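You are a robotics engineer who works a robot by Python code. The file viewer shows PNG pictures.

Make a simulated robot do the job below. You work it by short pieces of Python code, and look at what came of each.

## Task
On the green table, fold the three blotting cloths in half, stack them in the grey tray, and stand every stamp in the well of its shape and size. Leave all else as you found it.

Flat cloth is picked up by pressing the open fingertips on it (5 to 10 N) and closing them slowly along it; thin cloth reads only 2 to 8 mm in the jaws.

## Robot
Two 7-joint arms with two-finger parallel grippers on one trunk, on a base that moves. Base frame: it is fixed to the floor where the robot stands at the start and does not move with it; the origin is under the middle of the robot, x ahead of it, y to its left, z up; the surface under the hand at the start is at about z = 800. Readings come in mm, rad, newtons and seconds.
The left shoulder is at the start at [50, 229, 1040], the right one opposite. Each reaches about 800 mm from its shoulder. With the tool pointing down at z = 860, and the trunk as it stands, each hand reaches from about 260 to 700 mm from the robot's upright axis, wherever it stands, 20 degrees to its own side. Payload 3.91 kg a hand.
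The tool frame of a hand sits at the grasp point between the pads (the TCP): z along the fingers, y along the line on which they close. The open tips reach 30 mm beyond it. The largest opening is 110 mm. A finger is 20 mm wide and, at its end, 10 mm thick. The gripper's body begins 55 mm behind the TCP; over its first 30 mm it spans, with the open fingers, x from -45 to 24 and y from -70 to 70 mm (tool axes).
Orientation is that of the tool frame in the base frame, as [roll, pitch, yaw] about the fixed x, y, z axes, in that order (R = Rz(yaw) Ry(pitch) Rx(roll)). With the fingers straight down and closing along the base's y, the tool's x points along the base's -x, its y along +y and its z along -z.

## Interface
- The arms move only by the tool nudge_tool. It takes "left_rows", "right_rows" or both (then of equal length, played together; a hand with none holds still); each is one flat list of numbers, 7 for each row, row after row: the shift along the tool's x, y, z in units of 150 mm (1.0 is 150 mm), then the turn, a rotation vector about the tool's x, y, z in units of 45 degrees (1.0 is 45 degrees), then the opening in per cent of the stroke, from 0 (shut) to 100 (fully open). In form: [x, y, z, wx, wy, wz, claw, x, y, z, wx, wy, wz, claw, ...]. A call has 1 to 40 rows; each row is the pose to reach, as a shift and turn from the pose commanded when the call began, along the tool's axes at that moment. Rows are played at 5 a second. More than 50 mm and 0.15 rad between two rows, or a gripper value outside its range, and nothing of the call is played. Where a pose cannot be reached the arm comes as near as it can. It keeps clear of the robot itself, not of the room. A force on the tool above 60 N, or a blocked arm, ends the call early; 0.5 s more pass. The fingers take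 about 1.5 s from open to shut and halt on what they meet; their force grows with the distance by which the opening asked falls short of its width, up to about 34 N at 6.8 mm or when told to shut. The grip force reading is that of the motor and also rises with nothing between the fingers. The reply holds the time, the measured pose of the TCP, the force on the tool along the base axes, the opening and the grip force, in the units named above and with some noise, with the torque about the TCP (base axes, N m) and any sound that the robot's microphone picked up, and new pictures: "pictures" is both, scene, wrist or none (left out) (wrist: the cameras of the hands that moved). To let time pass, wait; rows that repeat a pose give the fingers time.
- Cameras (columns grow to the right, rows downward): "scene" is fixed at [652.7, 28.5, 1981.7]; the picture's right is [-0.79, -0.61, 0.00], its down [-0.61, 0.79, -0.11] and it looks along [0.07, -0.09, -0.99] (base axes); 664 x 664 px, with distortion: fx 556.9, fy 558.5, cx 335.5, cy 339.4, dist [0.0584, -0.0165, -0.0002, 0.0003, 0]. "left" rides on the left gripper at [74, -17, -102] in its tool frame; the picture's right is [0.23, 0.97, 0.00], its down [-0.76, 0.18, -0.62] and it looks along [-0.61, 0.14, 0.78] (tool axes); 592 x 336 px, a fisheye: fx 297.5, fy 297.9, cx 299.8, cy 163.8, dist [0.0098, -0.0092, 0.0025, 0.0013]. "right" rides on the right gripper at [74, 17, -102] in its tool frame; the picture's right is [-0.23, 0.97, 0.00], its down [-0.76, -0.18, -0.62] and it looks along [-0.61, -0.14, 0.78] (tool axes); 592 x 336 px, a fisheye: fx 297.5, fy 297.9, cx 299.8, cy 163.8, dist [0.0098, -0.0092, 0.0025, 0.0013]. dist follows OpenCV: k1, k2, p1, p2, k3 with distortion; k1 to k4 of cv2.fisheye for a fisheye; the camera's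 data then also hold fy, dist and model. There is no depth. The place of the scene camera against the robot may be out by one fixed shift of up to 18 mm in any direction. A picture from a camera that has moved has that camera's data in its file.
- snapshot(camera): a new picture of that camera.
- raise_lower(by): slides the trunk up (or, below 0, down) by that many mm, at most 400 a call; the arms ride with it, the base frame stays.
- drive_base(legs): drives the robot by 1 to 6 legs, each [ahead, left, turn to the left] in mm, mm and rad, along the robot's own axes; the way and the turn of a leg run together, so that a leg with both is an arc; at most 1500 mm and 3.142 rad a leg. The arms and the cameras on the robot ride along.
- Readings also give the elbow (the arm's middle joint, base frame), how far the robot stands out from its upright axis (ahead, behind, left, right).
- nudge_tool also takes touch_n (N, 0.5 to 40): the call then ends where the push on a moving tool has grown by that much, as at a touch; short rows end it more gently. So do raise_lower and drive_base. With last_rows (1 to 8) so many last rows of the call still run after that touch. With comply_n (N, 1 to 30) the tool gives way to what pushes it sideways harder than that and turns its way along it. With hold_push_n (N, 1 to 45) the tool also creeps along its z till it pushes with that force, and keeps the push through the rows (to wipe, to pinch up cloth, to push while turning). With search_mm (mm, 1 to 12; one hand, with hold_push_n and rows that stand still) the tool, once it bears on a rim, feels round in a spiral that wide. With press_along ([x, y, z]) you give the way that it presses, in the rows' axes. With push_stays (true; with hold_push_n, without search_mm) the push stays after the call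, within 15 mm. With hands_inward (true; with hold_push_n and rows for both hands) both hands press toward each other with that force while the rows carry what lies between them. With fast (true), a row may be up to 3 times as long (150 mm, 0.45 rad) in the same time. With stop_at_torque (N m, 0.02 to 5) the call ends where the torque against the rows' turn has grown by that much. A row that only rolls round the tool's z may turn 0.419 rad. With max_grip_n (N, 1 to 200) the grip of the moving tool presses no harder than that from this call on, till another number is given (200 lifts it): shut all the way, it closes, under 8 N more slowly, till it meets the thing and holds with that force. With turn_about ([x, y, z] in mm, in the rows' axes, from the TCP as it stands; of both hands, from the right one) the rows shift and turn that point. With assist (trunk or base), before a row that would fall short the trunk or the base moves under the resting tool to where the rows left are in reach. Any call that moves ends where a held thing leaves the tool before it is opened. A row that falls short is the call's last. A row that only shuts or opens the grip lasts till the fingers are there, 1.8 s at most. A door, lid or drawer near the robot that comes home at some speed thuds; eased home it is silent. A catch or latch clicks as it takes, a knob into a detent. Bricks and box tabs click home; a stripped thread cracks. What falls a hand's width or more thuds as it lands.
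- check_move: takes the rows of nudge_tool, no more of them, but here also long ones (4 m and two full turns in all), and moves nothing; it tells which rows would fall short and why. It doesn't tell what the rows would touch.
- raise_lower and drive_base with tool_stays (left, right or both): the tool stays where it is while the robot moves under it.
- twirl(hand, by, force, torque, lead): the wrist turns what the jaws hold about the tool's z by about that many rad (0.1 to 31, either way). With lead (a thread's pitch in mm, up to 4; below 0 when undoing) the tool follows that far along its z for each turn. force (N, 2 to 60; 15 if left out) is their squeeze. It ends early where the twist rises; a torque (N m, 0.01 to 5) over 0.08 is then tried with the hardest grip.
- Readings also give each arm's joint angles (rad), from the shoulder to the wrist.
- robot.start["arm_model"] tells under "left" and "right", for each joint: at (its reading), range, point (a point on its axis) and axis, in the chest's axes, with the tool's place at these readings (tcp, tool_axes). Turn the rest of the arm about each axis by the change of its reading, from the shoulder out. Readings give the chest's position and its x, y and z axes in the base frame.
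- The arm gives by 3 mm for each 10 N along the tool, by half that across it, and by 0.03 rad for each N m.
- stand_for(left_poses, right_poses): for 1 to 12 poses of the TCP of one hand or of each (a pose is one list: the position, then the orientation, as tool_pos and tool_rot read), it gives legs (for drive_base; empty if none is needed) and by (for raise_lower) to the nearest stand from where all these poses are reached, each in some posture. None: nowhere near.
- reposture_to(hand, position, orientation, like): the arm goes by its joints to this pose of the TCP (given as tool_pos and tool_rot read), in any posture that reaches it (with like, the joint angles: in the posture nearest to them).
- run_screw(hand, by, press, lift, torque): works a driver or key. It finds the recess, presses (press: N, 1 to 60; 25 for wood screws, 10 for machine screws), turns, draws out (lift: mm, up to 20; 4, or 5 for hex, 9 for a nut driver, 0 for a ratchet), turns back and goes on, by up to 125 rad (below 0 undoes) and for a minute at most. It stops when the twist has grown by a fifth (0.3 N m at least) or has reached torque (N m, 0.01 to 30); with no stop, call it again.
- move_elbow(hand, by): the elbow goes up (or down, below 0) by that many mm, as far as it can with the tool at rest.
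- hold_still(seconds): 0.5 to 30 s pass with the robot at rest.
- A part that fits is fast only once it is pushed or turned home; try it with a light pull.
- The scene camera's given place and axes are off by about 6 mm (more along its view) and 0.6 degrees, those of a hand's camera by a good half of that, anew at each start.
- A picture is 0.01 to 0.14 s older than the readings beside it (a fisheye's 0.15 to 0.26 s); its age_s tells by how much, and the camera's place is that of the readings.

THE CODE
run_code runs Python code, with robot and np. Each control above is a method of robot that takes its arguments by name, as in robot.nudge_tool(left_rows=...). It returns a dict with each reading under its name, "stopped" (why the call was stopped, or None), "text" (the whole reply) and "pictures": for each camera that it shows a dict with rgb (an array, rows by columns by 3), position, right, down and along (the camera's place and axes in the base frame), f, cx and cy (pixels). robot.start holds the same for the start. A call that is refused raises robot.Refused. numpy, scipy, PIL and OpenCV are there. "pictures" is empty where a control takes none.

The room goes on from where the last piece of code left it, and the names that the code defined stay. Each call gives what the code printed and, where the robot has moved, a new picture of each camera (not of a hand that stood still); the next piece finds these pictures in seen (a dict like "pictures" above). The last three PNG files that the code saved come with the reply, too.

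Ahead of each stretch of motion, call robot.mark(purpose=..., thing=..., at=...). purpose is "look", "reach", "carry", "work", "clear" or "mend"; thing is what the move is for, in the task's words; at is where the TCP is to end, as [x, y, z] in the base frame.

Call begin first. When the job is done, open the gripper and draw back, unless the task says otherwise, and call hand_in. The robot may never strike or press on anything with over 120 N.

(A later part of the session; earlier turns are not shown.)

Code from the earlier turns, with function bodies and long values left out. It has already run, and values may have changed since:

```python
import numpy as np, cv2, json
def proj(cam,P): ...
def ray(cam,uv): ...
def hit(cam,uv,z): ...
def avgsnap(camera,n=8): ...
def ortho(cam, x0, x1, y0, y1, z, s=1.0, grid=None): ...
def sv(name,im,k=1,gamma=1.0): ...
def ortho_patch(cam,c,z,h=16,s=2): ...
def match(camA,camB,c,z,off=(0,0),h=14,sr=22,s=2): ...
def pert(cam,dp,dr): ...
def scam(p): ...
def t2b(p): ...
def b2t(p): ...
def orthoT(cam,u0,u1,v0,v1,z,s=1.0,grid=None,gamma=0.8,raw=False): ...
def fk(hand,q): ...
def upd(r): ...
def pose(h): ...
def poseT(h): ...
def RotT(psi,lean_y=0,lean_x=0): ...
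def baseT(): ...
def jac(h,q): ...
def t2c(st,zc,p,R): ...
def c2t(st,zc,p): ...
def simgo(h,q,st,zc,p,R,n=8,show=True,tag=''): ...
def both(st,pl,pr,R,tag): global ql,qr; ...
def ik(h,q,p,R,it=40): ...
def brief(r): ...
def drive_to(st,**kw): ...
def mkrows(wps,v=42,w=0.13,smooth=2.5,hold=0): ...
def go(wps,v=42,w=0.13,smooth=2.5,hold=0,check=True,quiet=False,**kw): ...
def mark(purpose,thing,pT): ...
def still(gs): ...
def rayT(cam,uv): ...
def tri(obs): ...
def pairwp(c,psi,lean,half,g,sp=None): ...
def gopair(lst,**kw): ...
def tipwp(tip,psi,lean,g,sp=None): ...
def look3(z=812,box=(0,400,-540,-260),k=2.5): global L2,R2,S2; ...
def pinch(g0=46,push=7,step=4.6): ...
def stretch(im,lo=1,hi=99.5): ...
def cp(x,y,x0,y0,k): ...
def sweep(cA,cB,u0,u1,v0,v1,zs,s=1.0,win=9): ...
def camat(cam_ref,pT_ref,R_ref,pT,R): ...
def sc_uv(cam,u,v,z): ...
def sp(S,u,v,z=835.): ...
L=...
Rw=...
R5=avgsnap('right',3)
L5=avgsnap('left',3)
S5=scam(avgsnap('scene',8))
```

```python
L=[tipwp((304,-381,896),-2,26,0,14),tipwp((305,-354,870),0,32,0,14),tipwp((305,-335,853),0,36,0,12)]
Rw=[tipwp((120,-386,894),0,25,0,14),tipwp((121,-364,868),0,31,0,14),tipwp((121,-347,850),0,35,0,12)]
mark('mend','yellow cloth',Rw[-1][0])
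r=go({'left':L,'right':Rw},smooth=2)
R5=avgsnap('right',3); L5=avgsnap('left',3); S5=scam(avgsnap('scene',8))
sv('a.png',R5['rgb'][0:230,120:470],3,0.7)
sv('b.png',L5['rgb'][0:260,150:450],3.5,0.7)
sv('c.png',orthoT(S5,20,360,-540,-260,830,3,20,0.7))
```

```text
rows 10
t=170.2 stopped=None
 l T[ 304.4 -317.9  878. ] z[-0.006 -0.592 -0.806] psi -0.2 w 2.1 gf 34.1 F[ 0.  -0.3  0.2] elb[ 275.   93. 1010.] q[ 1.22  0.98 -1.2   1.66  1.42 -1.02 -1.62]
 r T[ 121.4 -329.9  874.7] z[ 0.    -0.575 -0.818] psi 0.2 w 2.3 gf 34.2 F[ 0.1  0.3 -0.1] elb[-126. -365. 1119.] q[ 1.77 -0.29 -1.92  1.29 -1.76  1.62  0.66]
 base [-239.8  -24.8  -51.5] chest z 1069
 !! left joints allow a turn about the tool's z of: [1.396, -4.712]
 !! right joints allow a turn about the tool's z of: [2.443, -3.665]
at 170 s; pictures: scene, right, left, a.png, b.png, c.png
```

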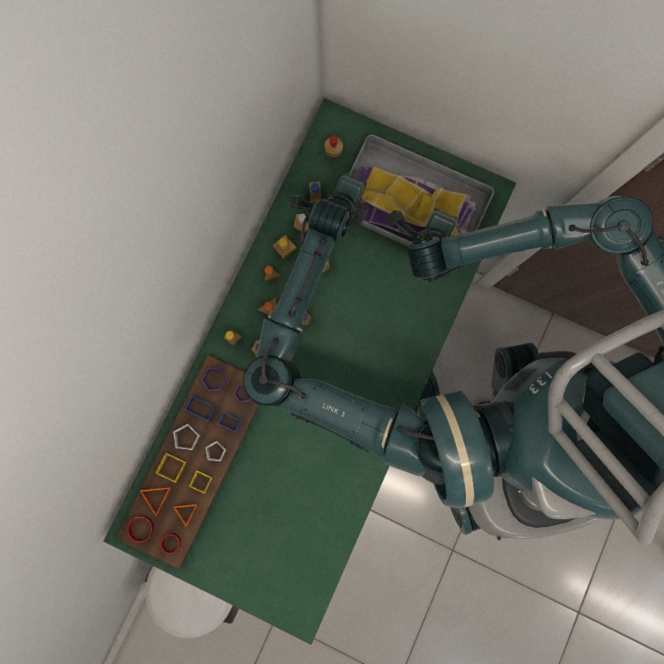

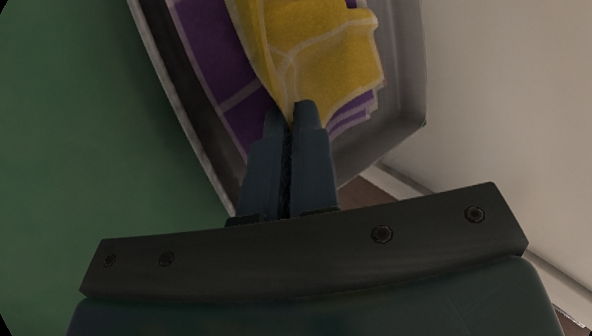

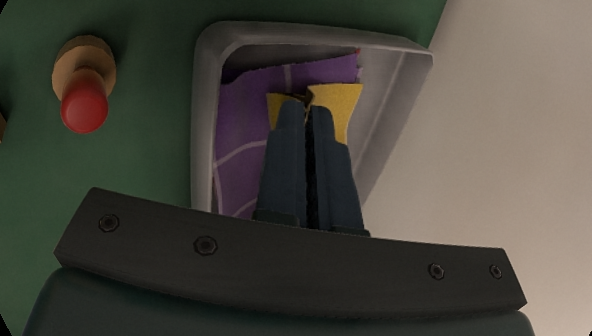

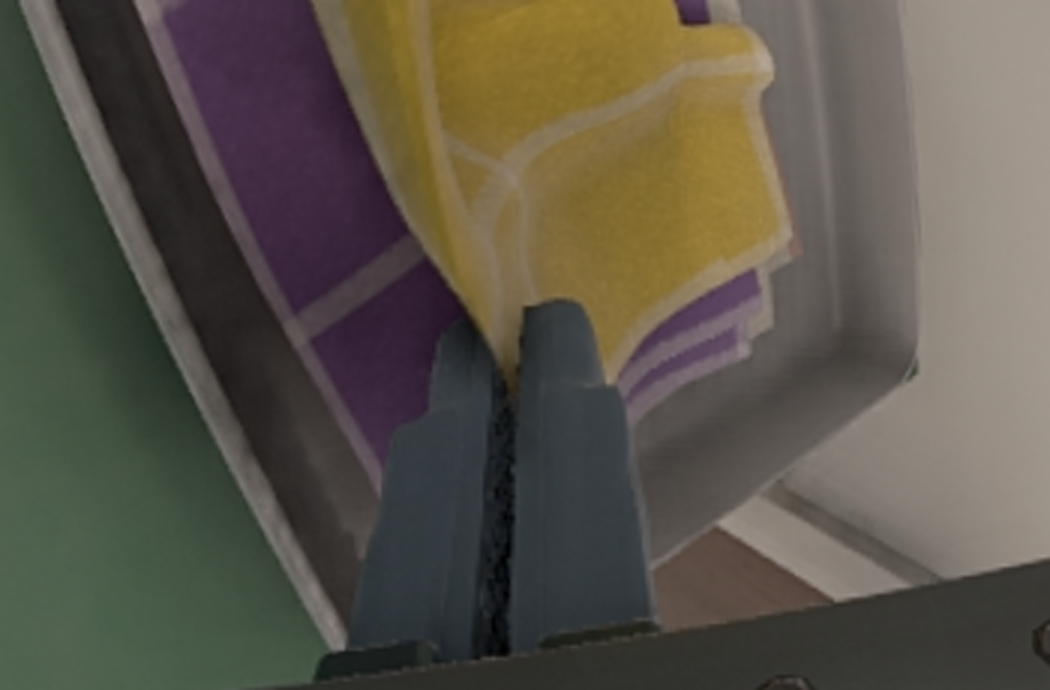

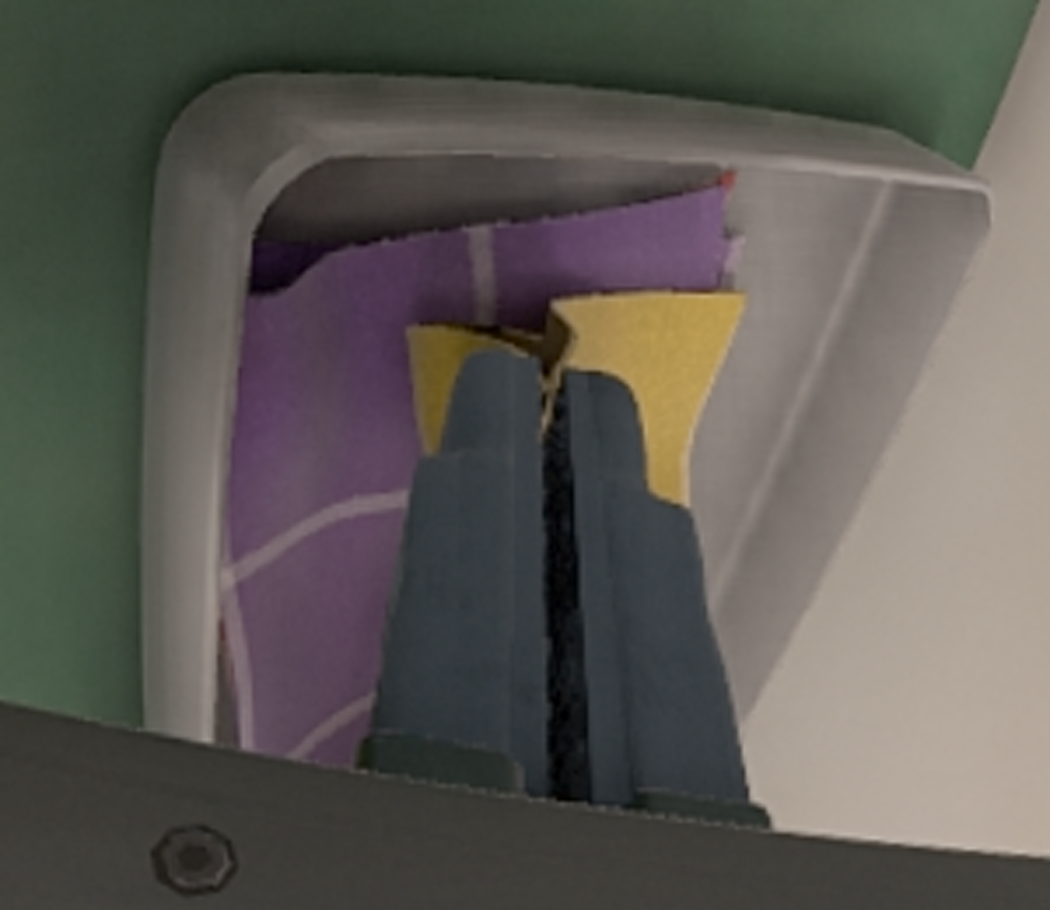

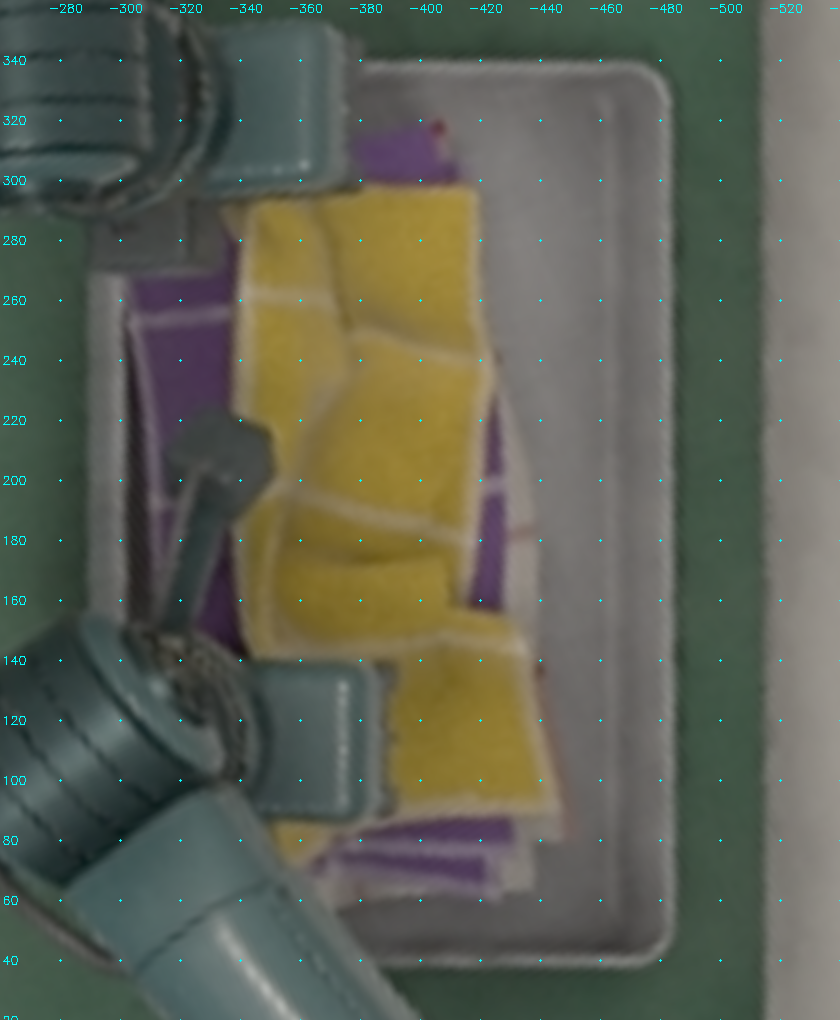

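```python
L=[tipwp((306,-314,856),5,36,0,9)]
Rw=[tipwp((120,-326,853),-10,35,0,9)]
mark('mend','yellow cloth',Rw[-1][0])
r=go({'left':L,'right':Rw},smooth=2)
R5=avgsnap('right',3); L5=avgsnap('left',3); S5=scam(avgsnap('scene',8))
sv('a.png',R5['rgb'][0:230,120:470],3,0.7)
sv('b.png',L5['rgb'][0:260,150:450],3.5,0.7)
sv('c.png',orthoT(S5,20,360,-540,-260,830,3,20,0.7))
```

```text
rows 5
t=171.6 stopped=None
 l T[ 305.1 -296.1  880.2] z[ 0.052 -0.584 -0.81 ] psi 4.9 w 2.1 gf 34.2 F[-0.4 -0.3  0. ] elb[ 274.  115. 1015.] q[ 1.2   1.05 -1.21  1.76  1.35 -1.02 -1.48]
 r T[ 122.8 -309.1  877.3] z[-0.098 -0.567 -0.818] psi -10.1 w 2.3 gf 33.7 F[ 0.6 -0.  -0.1] elb[-113. -342. 1112.] q[ 1.75 -0.38 -1.9   1.17 -1.7   1.71  0.78]
 base [-239.8  -24.8  -51.5] chest z 1069
 !! left joints allow a turn about the tool's z of: [1.571, -4.538]
 !! right joints allow a turn about the tool's z of: [2.269, -3.665]
at 172 s; pictures: scene, right, left, a.png, b.png, c.png
```

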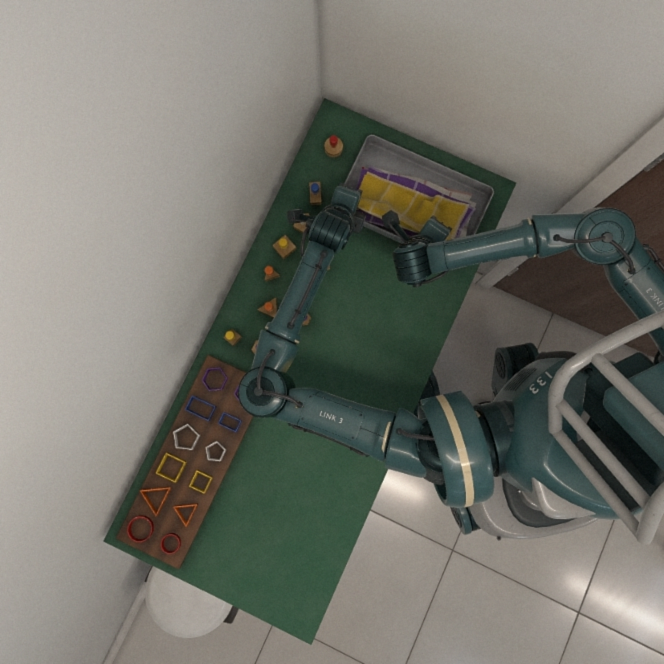

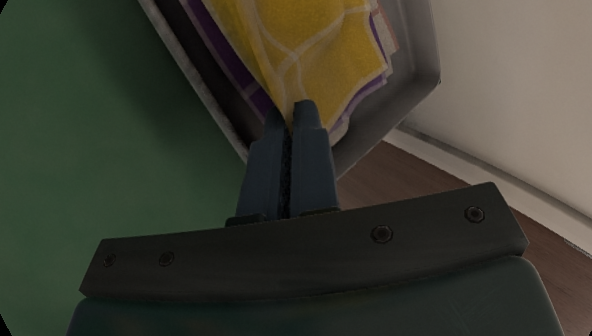

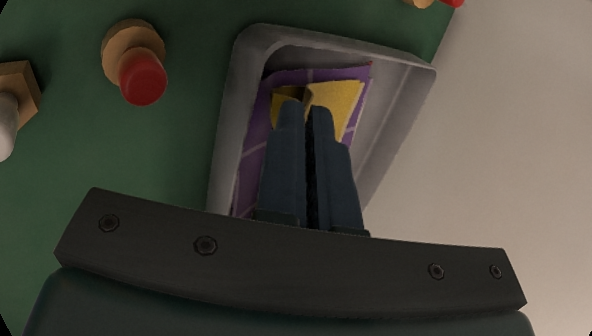

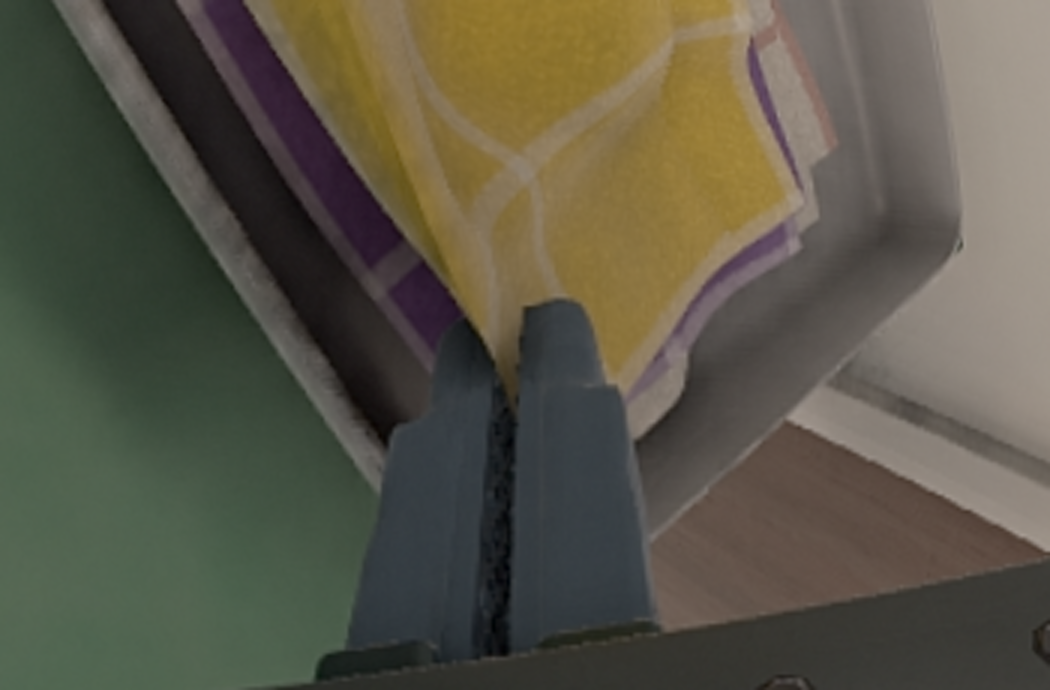

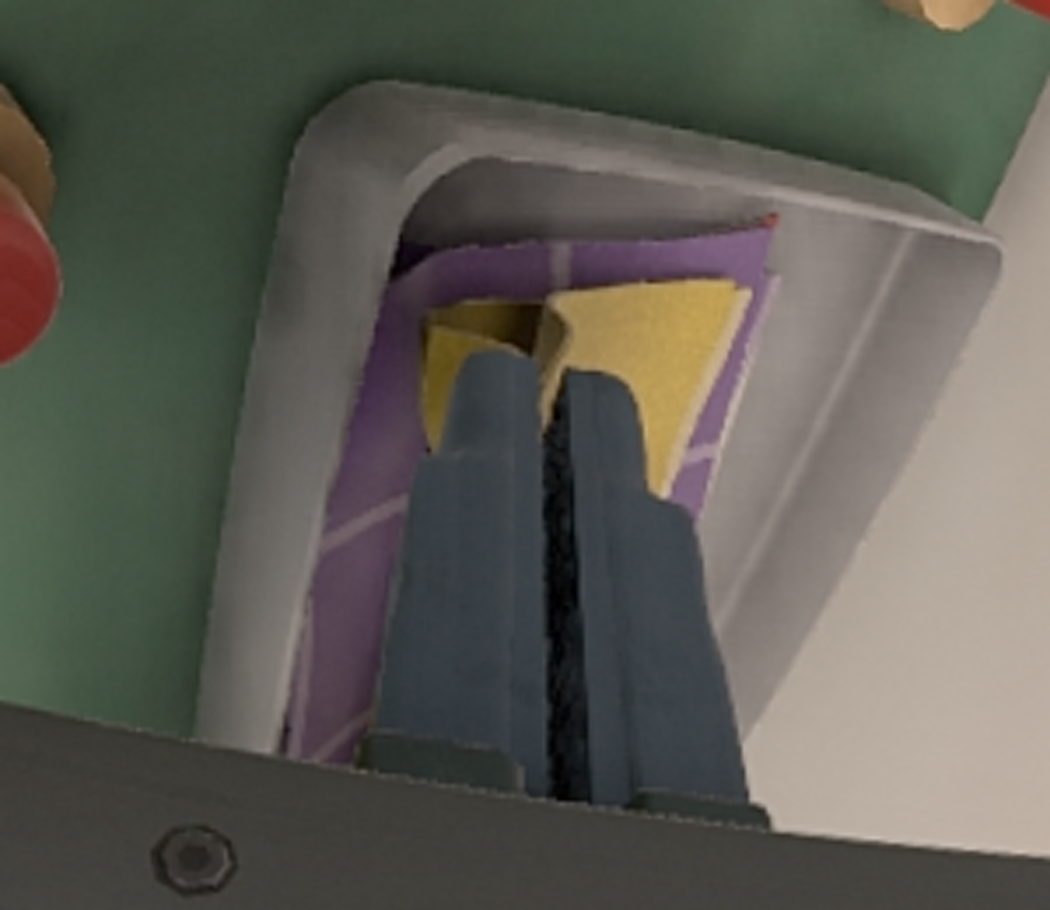

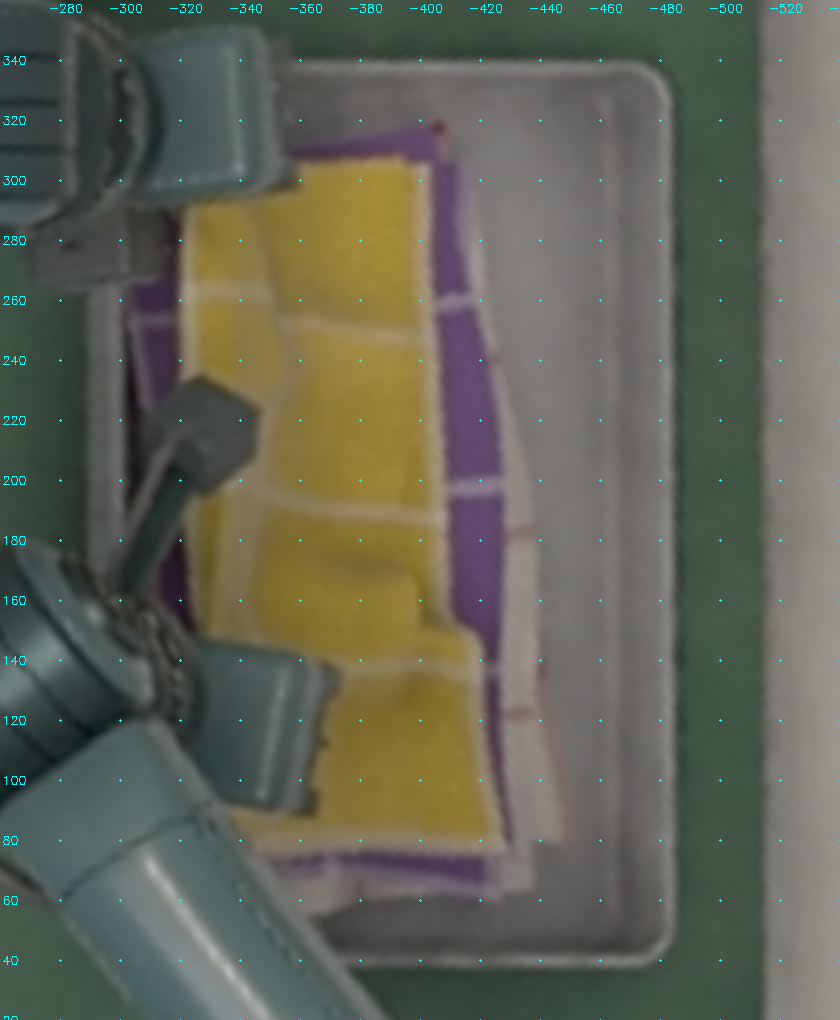

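```python
L=[tipwp((307,-331,848),5,34,0,8)]
Rw=[tipwp((120,-338,843),-12,39,0,8)]
mark('mend','yellow cloth',Rw[-1][0])
r=go({'left':L,'right':Rw},smooth=2)
R5=avgsnap('right',3); L5=avgsnap('left',3); S5=scam(avgsnap('scene',8))
sv('a.png',R5['rgb'][0:230,120:470],3,0.7)
sv('b.png',L5['rgb'][0:260,150:450],3.5,0.7)
sv('c.png',orthoT(S5,20,360,-540,-260,830,3,20,0.7))
```

```text
rows 5
t=173.0 stopped=None
 l T[ 305.4 -315.   872.5] z[ 0.051 -0.559 -0.828] psi 5.1 w 2.1 gf 33.6 F[-0.1 -0.3  0. ] elb[ 276.   91. 1014.] q[ 1.24  0.98 -1.25  1.69  1.34 -1.04 -1.47]
 r T[ 124.2 -319.1  866.8] z[-0.13  -0.613 -0.779] psi -11.8 w 2.3 gf 33.9 F[ 0.5  0.6 -0.1] elb[-106. -333. 1104.] q[ 1.72 -0.41 -1.95  1.11 -1.72  1.73  0.78]
 base [-239.9  -24.8  -51.5] chest z 1069
 !! left joints allow a turn about the tool's z of: [1.571, -4.538]
 !! right joints allow a turn about the tool's z of: [2.269, -3.665]
at 173 s; pictures: scene, right, left, a.png, b.png, c.png
```

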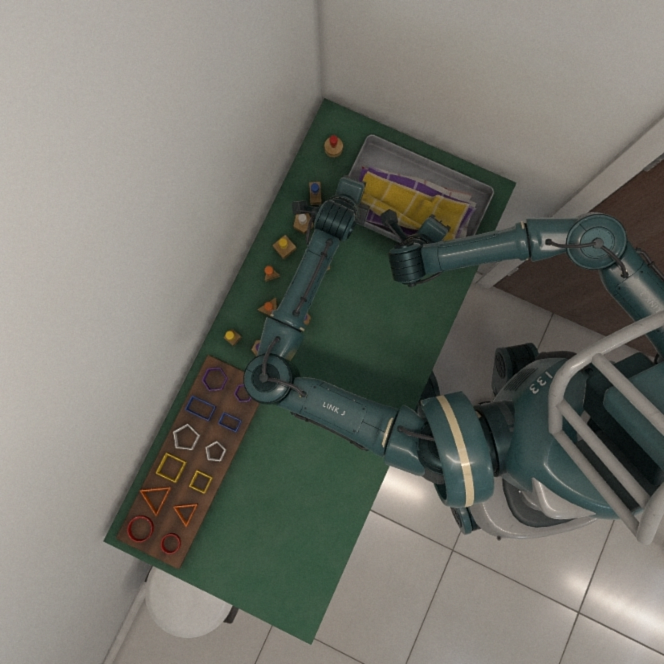

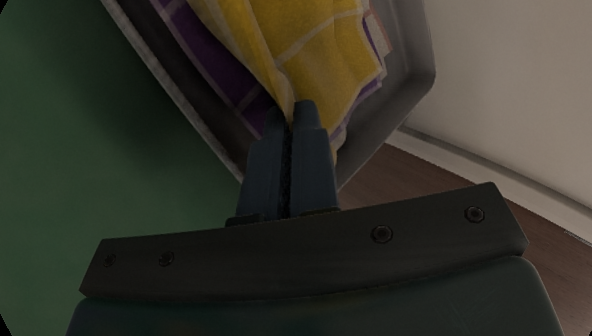

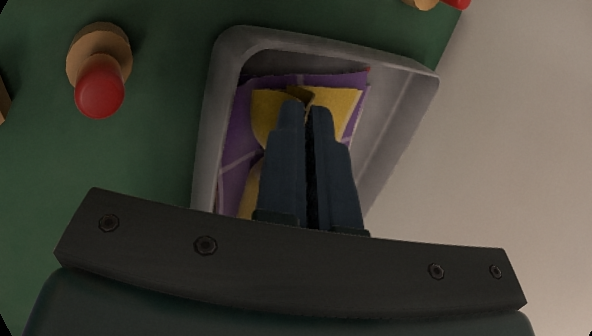

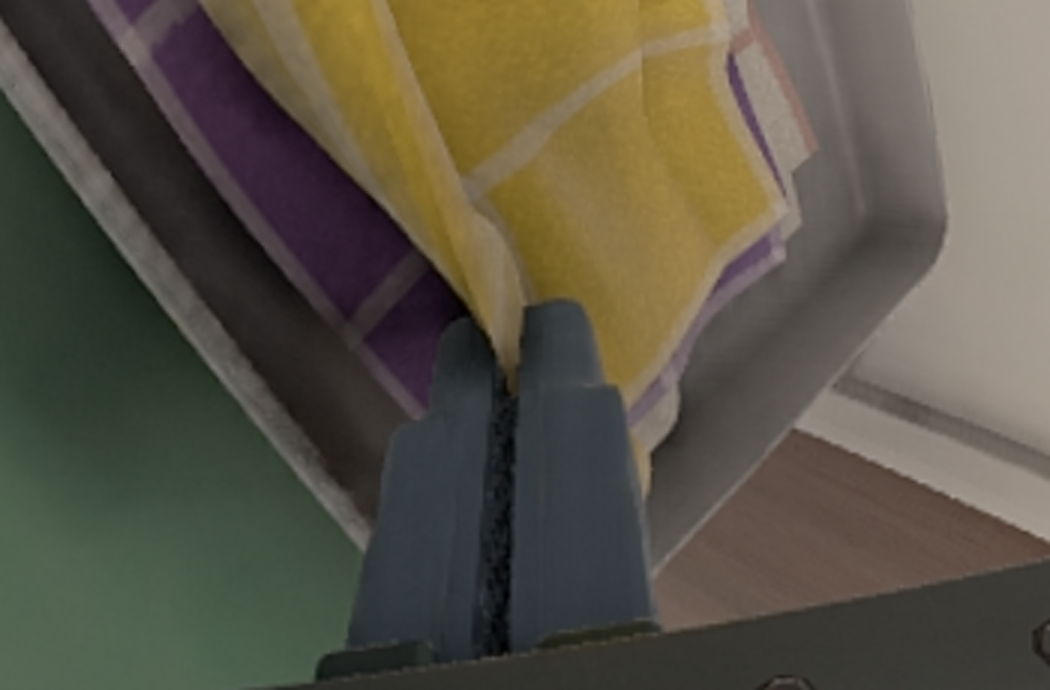

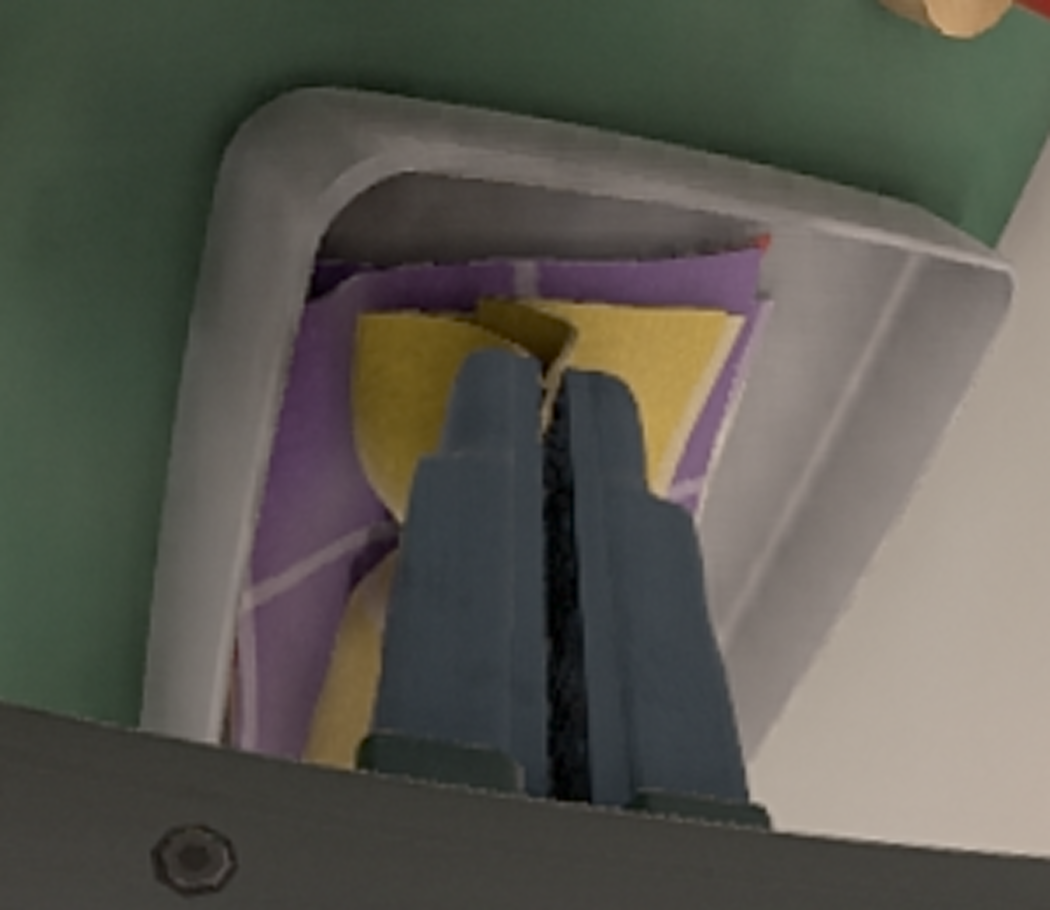

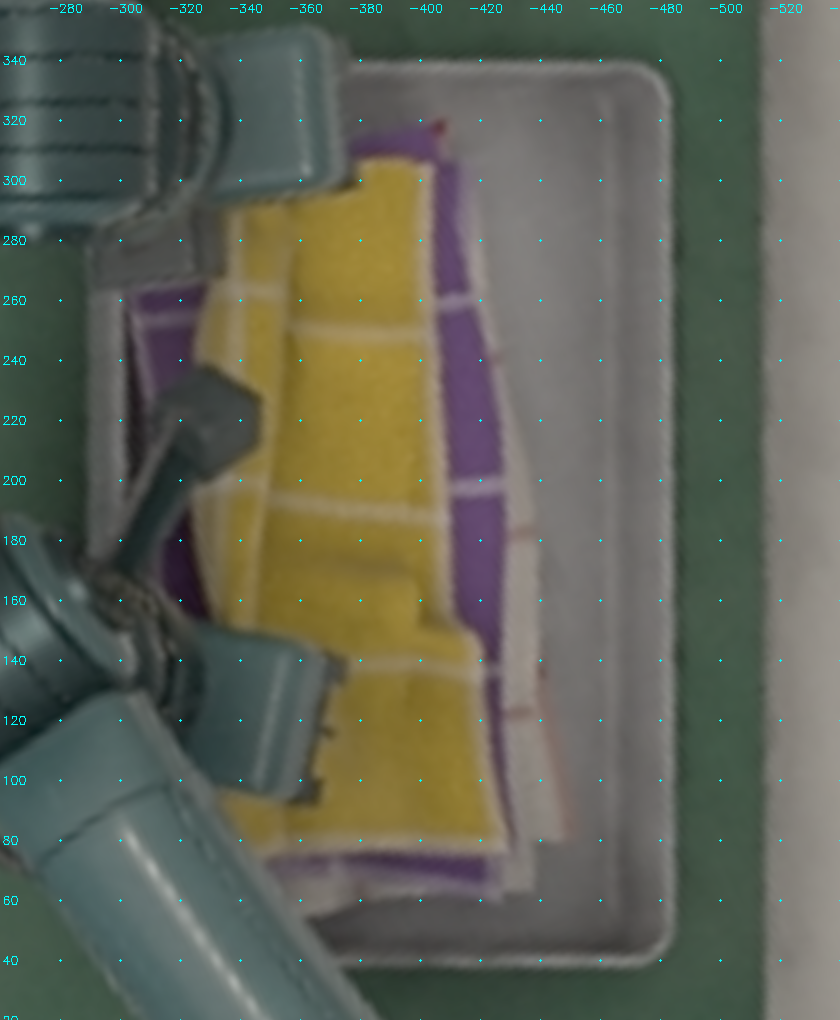

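```python
L=[tipwp((307,-316,853),5,36,0,9)]
Rw=[tipwp((120,-327,850),-10,35,0,9)]
r=go({'left':L,'right':Rw},smooth=1.5,quiet=True)
L=[tipwp((307,-315,855),5,36,15,3),tipwp((307,-302,873),5,36,15,10),tipwp((300,-320,935),0,12,15,35)]
Rw=[tipwp((120,-327,851),-10,35,15,3),tipwp((120,-316,870),-10,30,15,10),tipwp((112,-345,930),0,8,15,35)]
mark('clear','yellow cloth',Rw[-1][0])
r=go({'left':L[:1],'right':Rw[:1]},smooth=1,hold=1,quiet=True)
r=go({'left':L[1:],'right':Rw[1:]},smooth=2)
R5=avgsnap('right',3); L5=avgsnap('left',3); S5=scam(avgsnap('scene',8))
sv('a.png',R5['rgb'][0:230,120:470],3,0.7)
sv('b.png',L5['rgb'][0:260,150:450],3.5,0.7)
sv('c.png',orthoT(S5,20,360,-540,-260,830,3,20,0.7))
```

```text
rows 8
t=177.3 stopped=None
 l T[ 299.8 -313.9  964.3] z[ 0.002 -0.203 -0.979] psi -0.3 w 16.5 gf 0.1 F[ 0.2 -0.3 -0.2] elb[ 274.   12. 1067.] q[ 1.54  0.75 -1.25  1.42  1.5  -1.65 -1.6 ]
 r T[ 112.3 -340.8  960.2] z[-0.007 -0.137 -0.991] psi -0.0 w 16.9 gf 0.0 F[-0.3  0.2  0.1] elb[-168. -415. 1136.] q[ 1.79 -0.07 -1.6   1.24 -1.47  1.66  0.4 ]
 base [-240.1  -24.8  -51.5] chest z 1069
 !! left joints allow a turn about the tool's z of: [1.396, -4.538]
 !! right joints allow a turn about the tool's z of: [2.618, -3.316]
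at 177 s; pictures: scene, right, left, a.png, b.png, c.png
```

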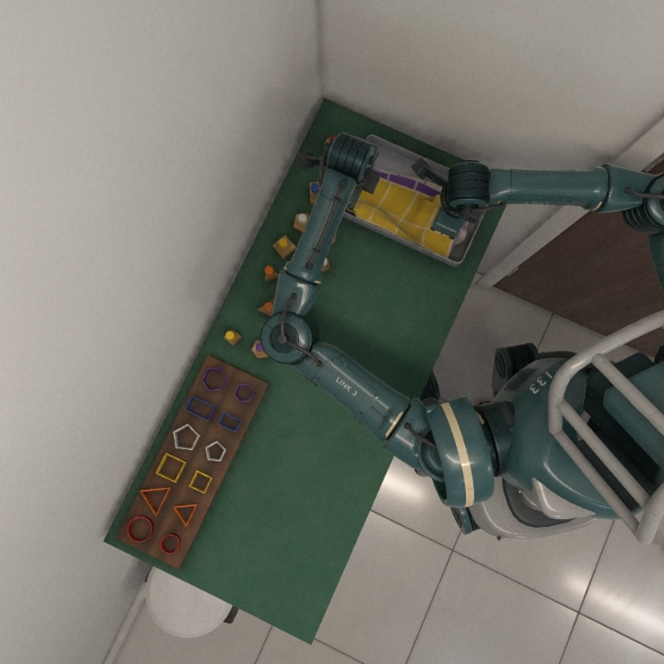

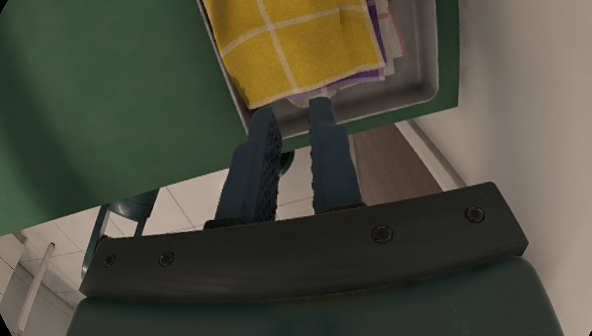

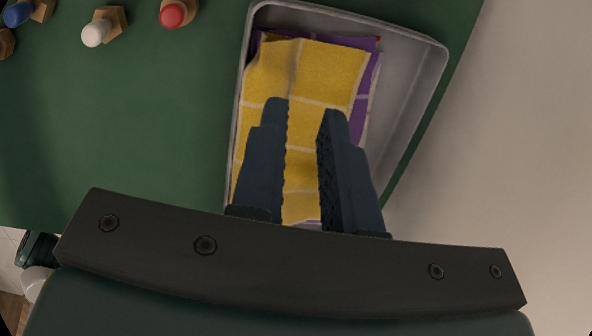

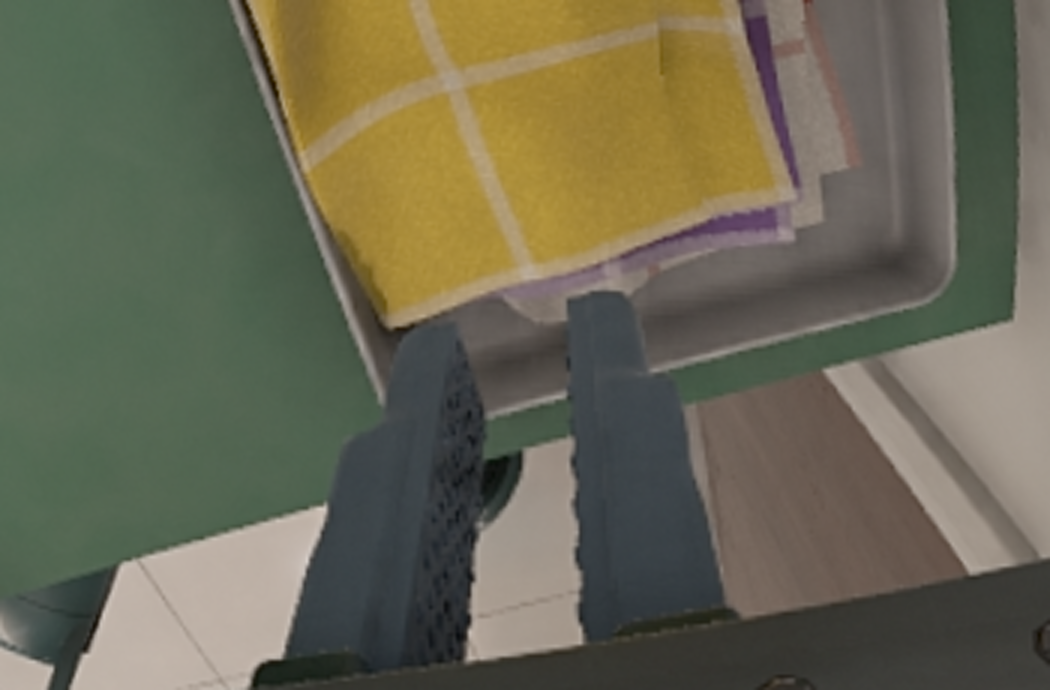

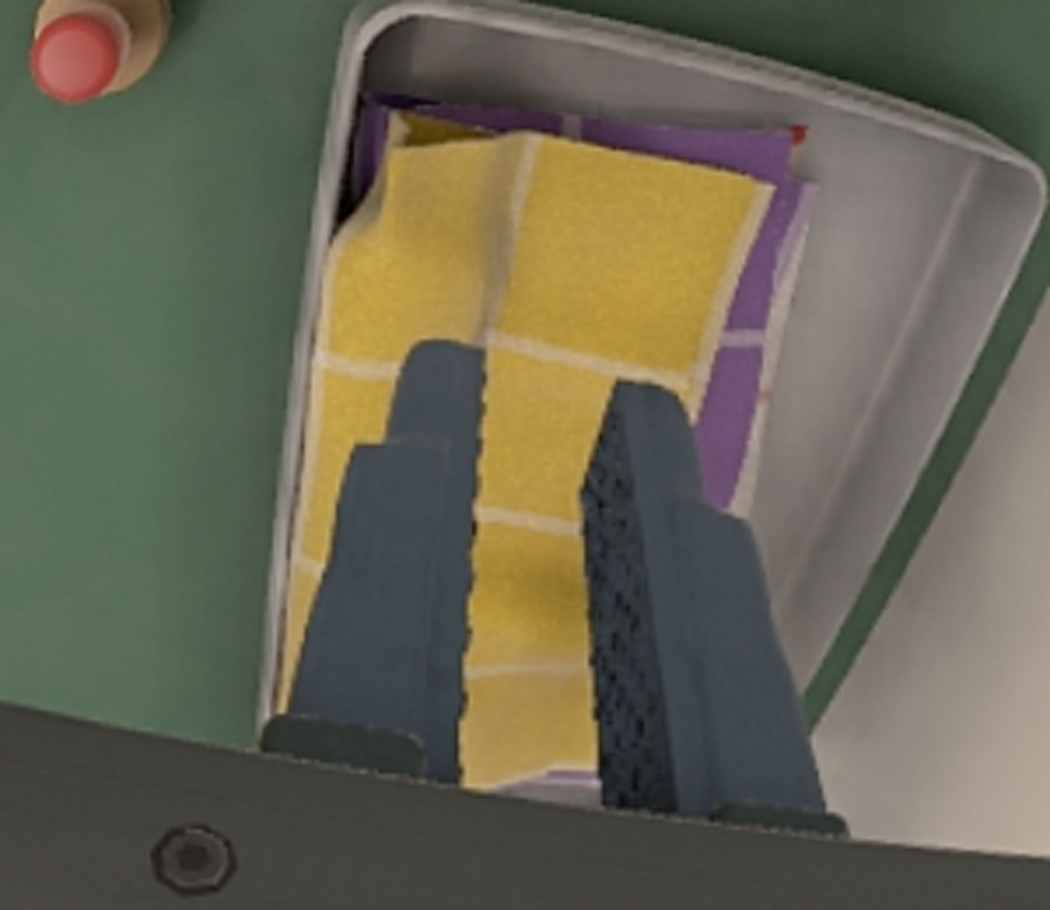

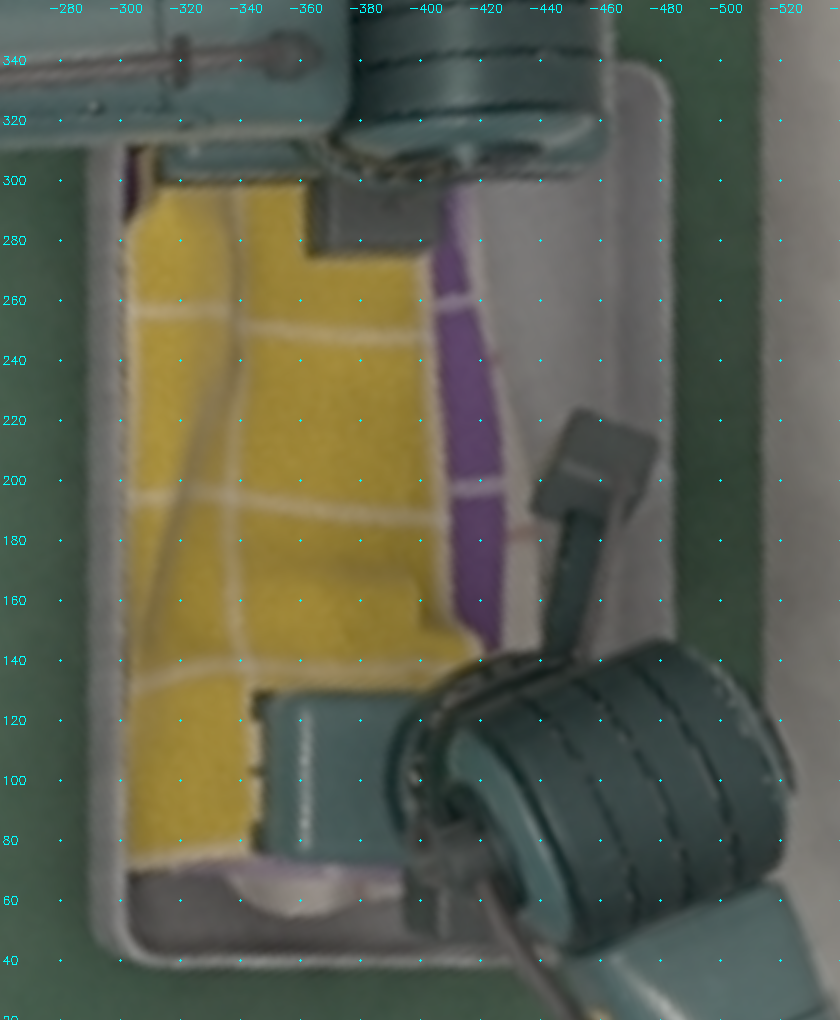

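```python
w1=tipwp((112,-372,850),0,0,15,35); w2=tipwp((112,-372,823),0,0,15,10)
mark('work','yellow cloth',w2[0])
r=go({'right':[w1,w2]},smooth=2,hold=2)
R5=avgsnap('right',3)
sv('a.png',R5['rgb'][0:230,120:470],3,0.7)
```

```text
rows 9
t=179.2 stopped=None
 l T[ 299.8 -313.9  964.3] z[ 0.002 -0.204 -0.979] psi -0.2 w 16.5 gf 0.0 F[ 0.2 -0.1 -0.2] elb[ 275.   13. 1067.] q[ 1.54  0.75 -1.25  1.42  1.5  -1.65 -1.59]
 r T[ 111.9 -372.3  852.8] z[ 0.002 -0.006 -1.   ] psi 0.1 w 16.9 gf 0.1 F[-0.1  0.2  0.5] elb[-181. -437. 1069.] q[ 1.58  0.   -1.67  1.19 -1.53  1.48  0.29]
 base [-240.   -24.7  -51.5] chest z 1069
 !! right joints allow a turn about the tool's z of: [2.793, -3.142]
at 179 s; pictures: scene, right, a.png
```

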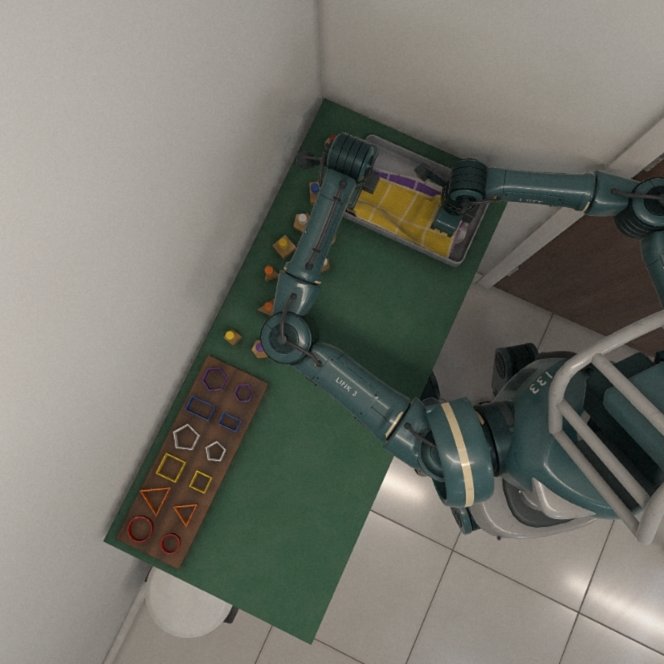

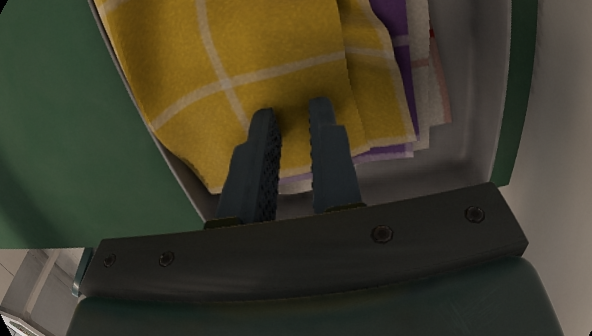

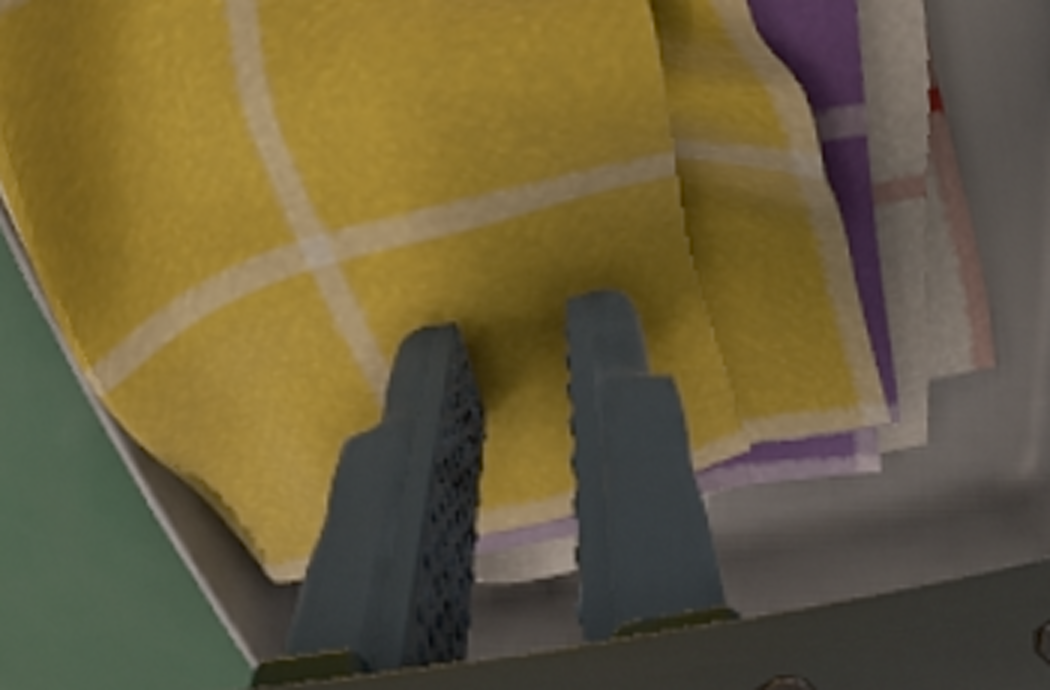

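```python
w2=tipwp((111,-394,821),0,0,15,6)
mark('work','yellow cloth',w2[0])
r=go({'right':[w2]},smooth=1.5,hold=1)
R6=avgsnap('right',3); S6=scam(avgsnap('scene',8))
sv('a.png',R6['rgb'][0:230,90:470],3,0.7)
sv('c.png',np.hstack([orthoT(c,40,200,-480,-280,823,3,20,0.7) for c in (R5,R6)]))
```

```text
rows 6
t=180.5 stopped=None
 l T[ 299.8 -313.9  964.3] z[ 0.002 -0.204 -0.979] psi -0.3 w 16.5 gf 0.1 F[ 0.2 -0.1 -0.2] elb[ 275.   13. 1067.] q[ 1.54  0.75 -1.25  1.42  1.5  -1.65 -1.59]
 r T[ 111.7 -393.5  850.8] z[-0.002  0.004 -1.   ] psi 0.1 w 16.9 gf 0.1 F[-0.2  0.4  0.1] elb[-184. -439. 1067.] q[ 1.57  0.02 -1.67  1.14 -1.53  1.48  0.22]
 base [-239.9  -24.8  -51.5] chest z 1069
 !! right joints allow a turn about the tool's z of: [2.793, -3.142]
at 181 s; pictures: scene, right, a.png, c.png
```

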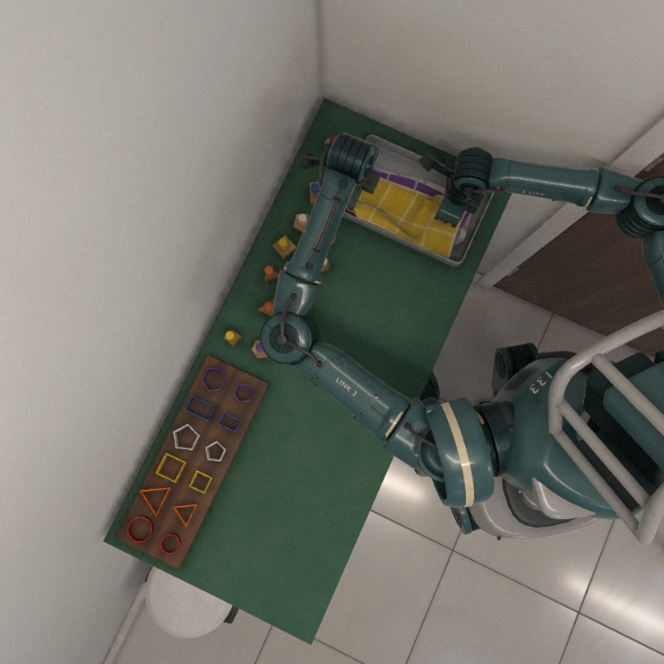

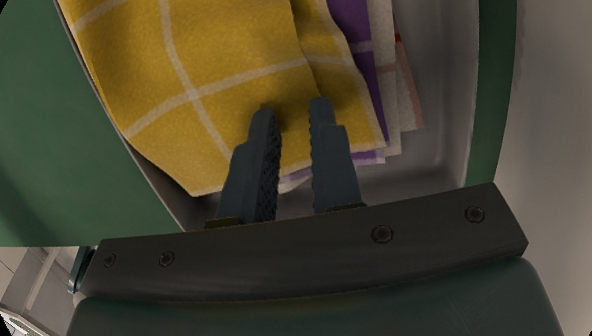

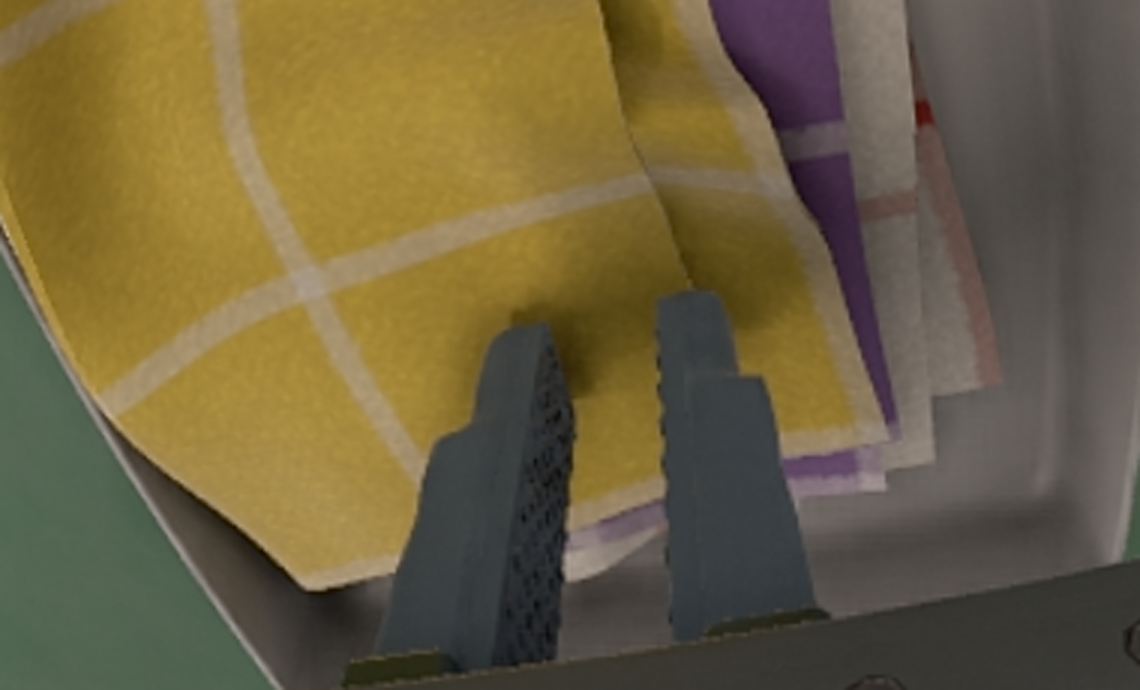

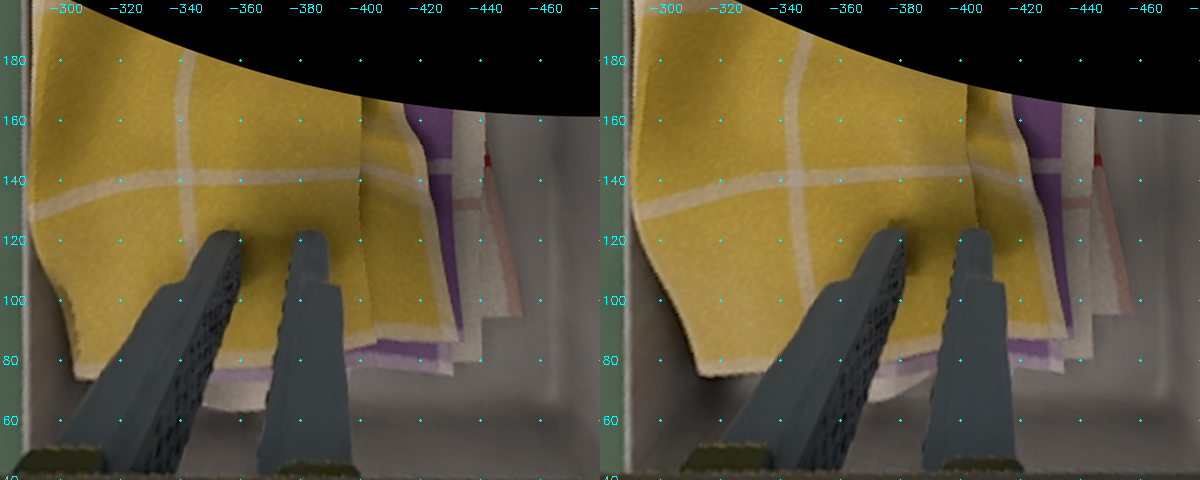

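```python
w=[tipwp((109,-388,836),0,0,15,14),tipwp((106,-368,838),0,0,15,16),tipwp((106,-364,819),0,0,15,10)]
mark('work','yellow cloth',w[-1][0])
r=go({'right':w},smooth=1.5,hold=2)
R5=avgsnap('right',3)
sv('a.png',R5['rgb'][0:230,90:470],3,0.7)
```

```text
rows 8
t=182.2 stopped=None
 l T[ 299.8 -313.9  964.3] z[ 0.002 -0.204 -0.979] psi -0.3 w 16.5 gf 0.1 F[ 0.2 -0.  -0.2] elb[ 275.   13. 1067.] q[ 1.54  0.75 -1.25  1.42  1.5  -1.65 -1.59]
 r T[ 106.1 -363.5  849.8] z[-0.002  0.004 -1.   ] psi 0.1 w 16.9 gf 0.0 F[0.1 0.2 0.6] elb[-183. -440. 1068.] q[ 1.57  0.01 -1.67  1.24 -1.53  1.48  0.32]
 base [-240.   -24.7  -51.5] chest z 1069
 !! right joints allow a turn about the tool's z of: [2.618, -3.316]
at 182 s; pictures: scene, right, a.png
```

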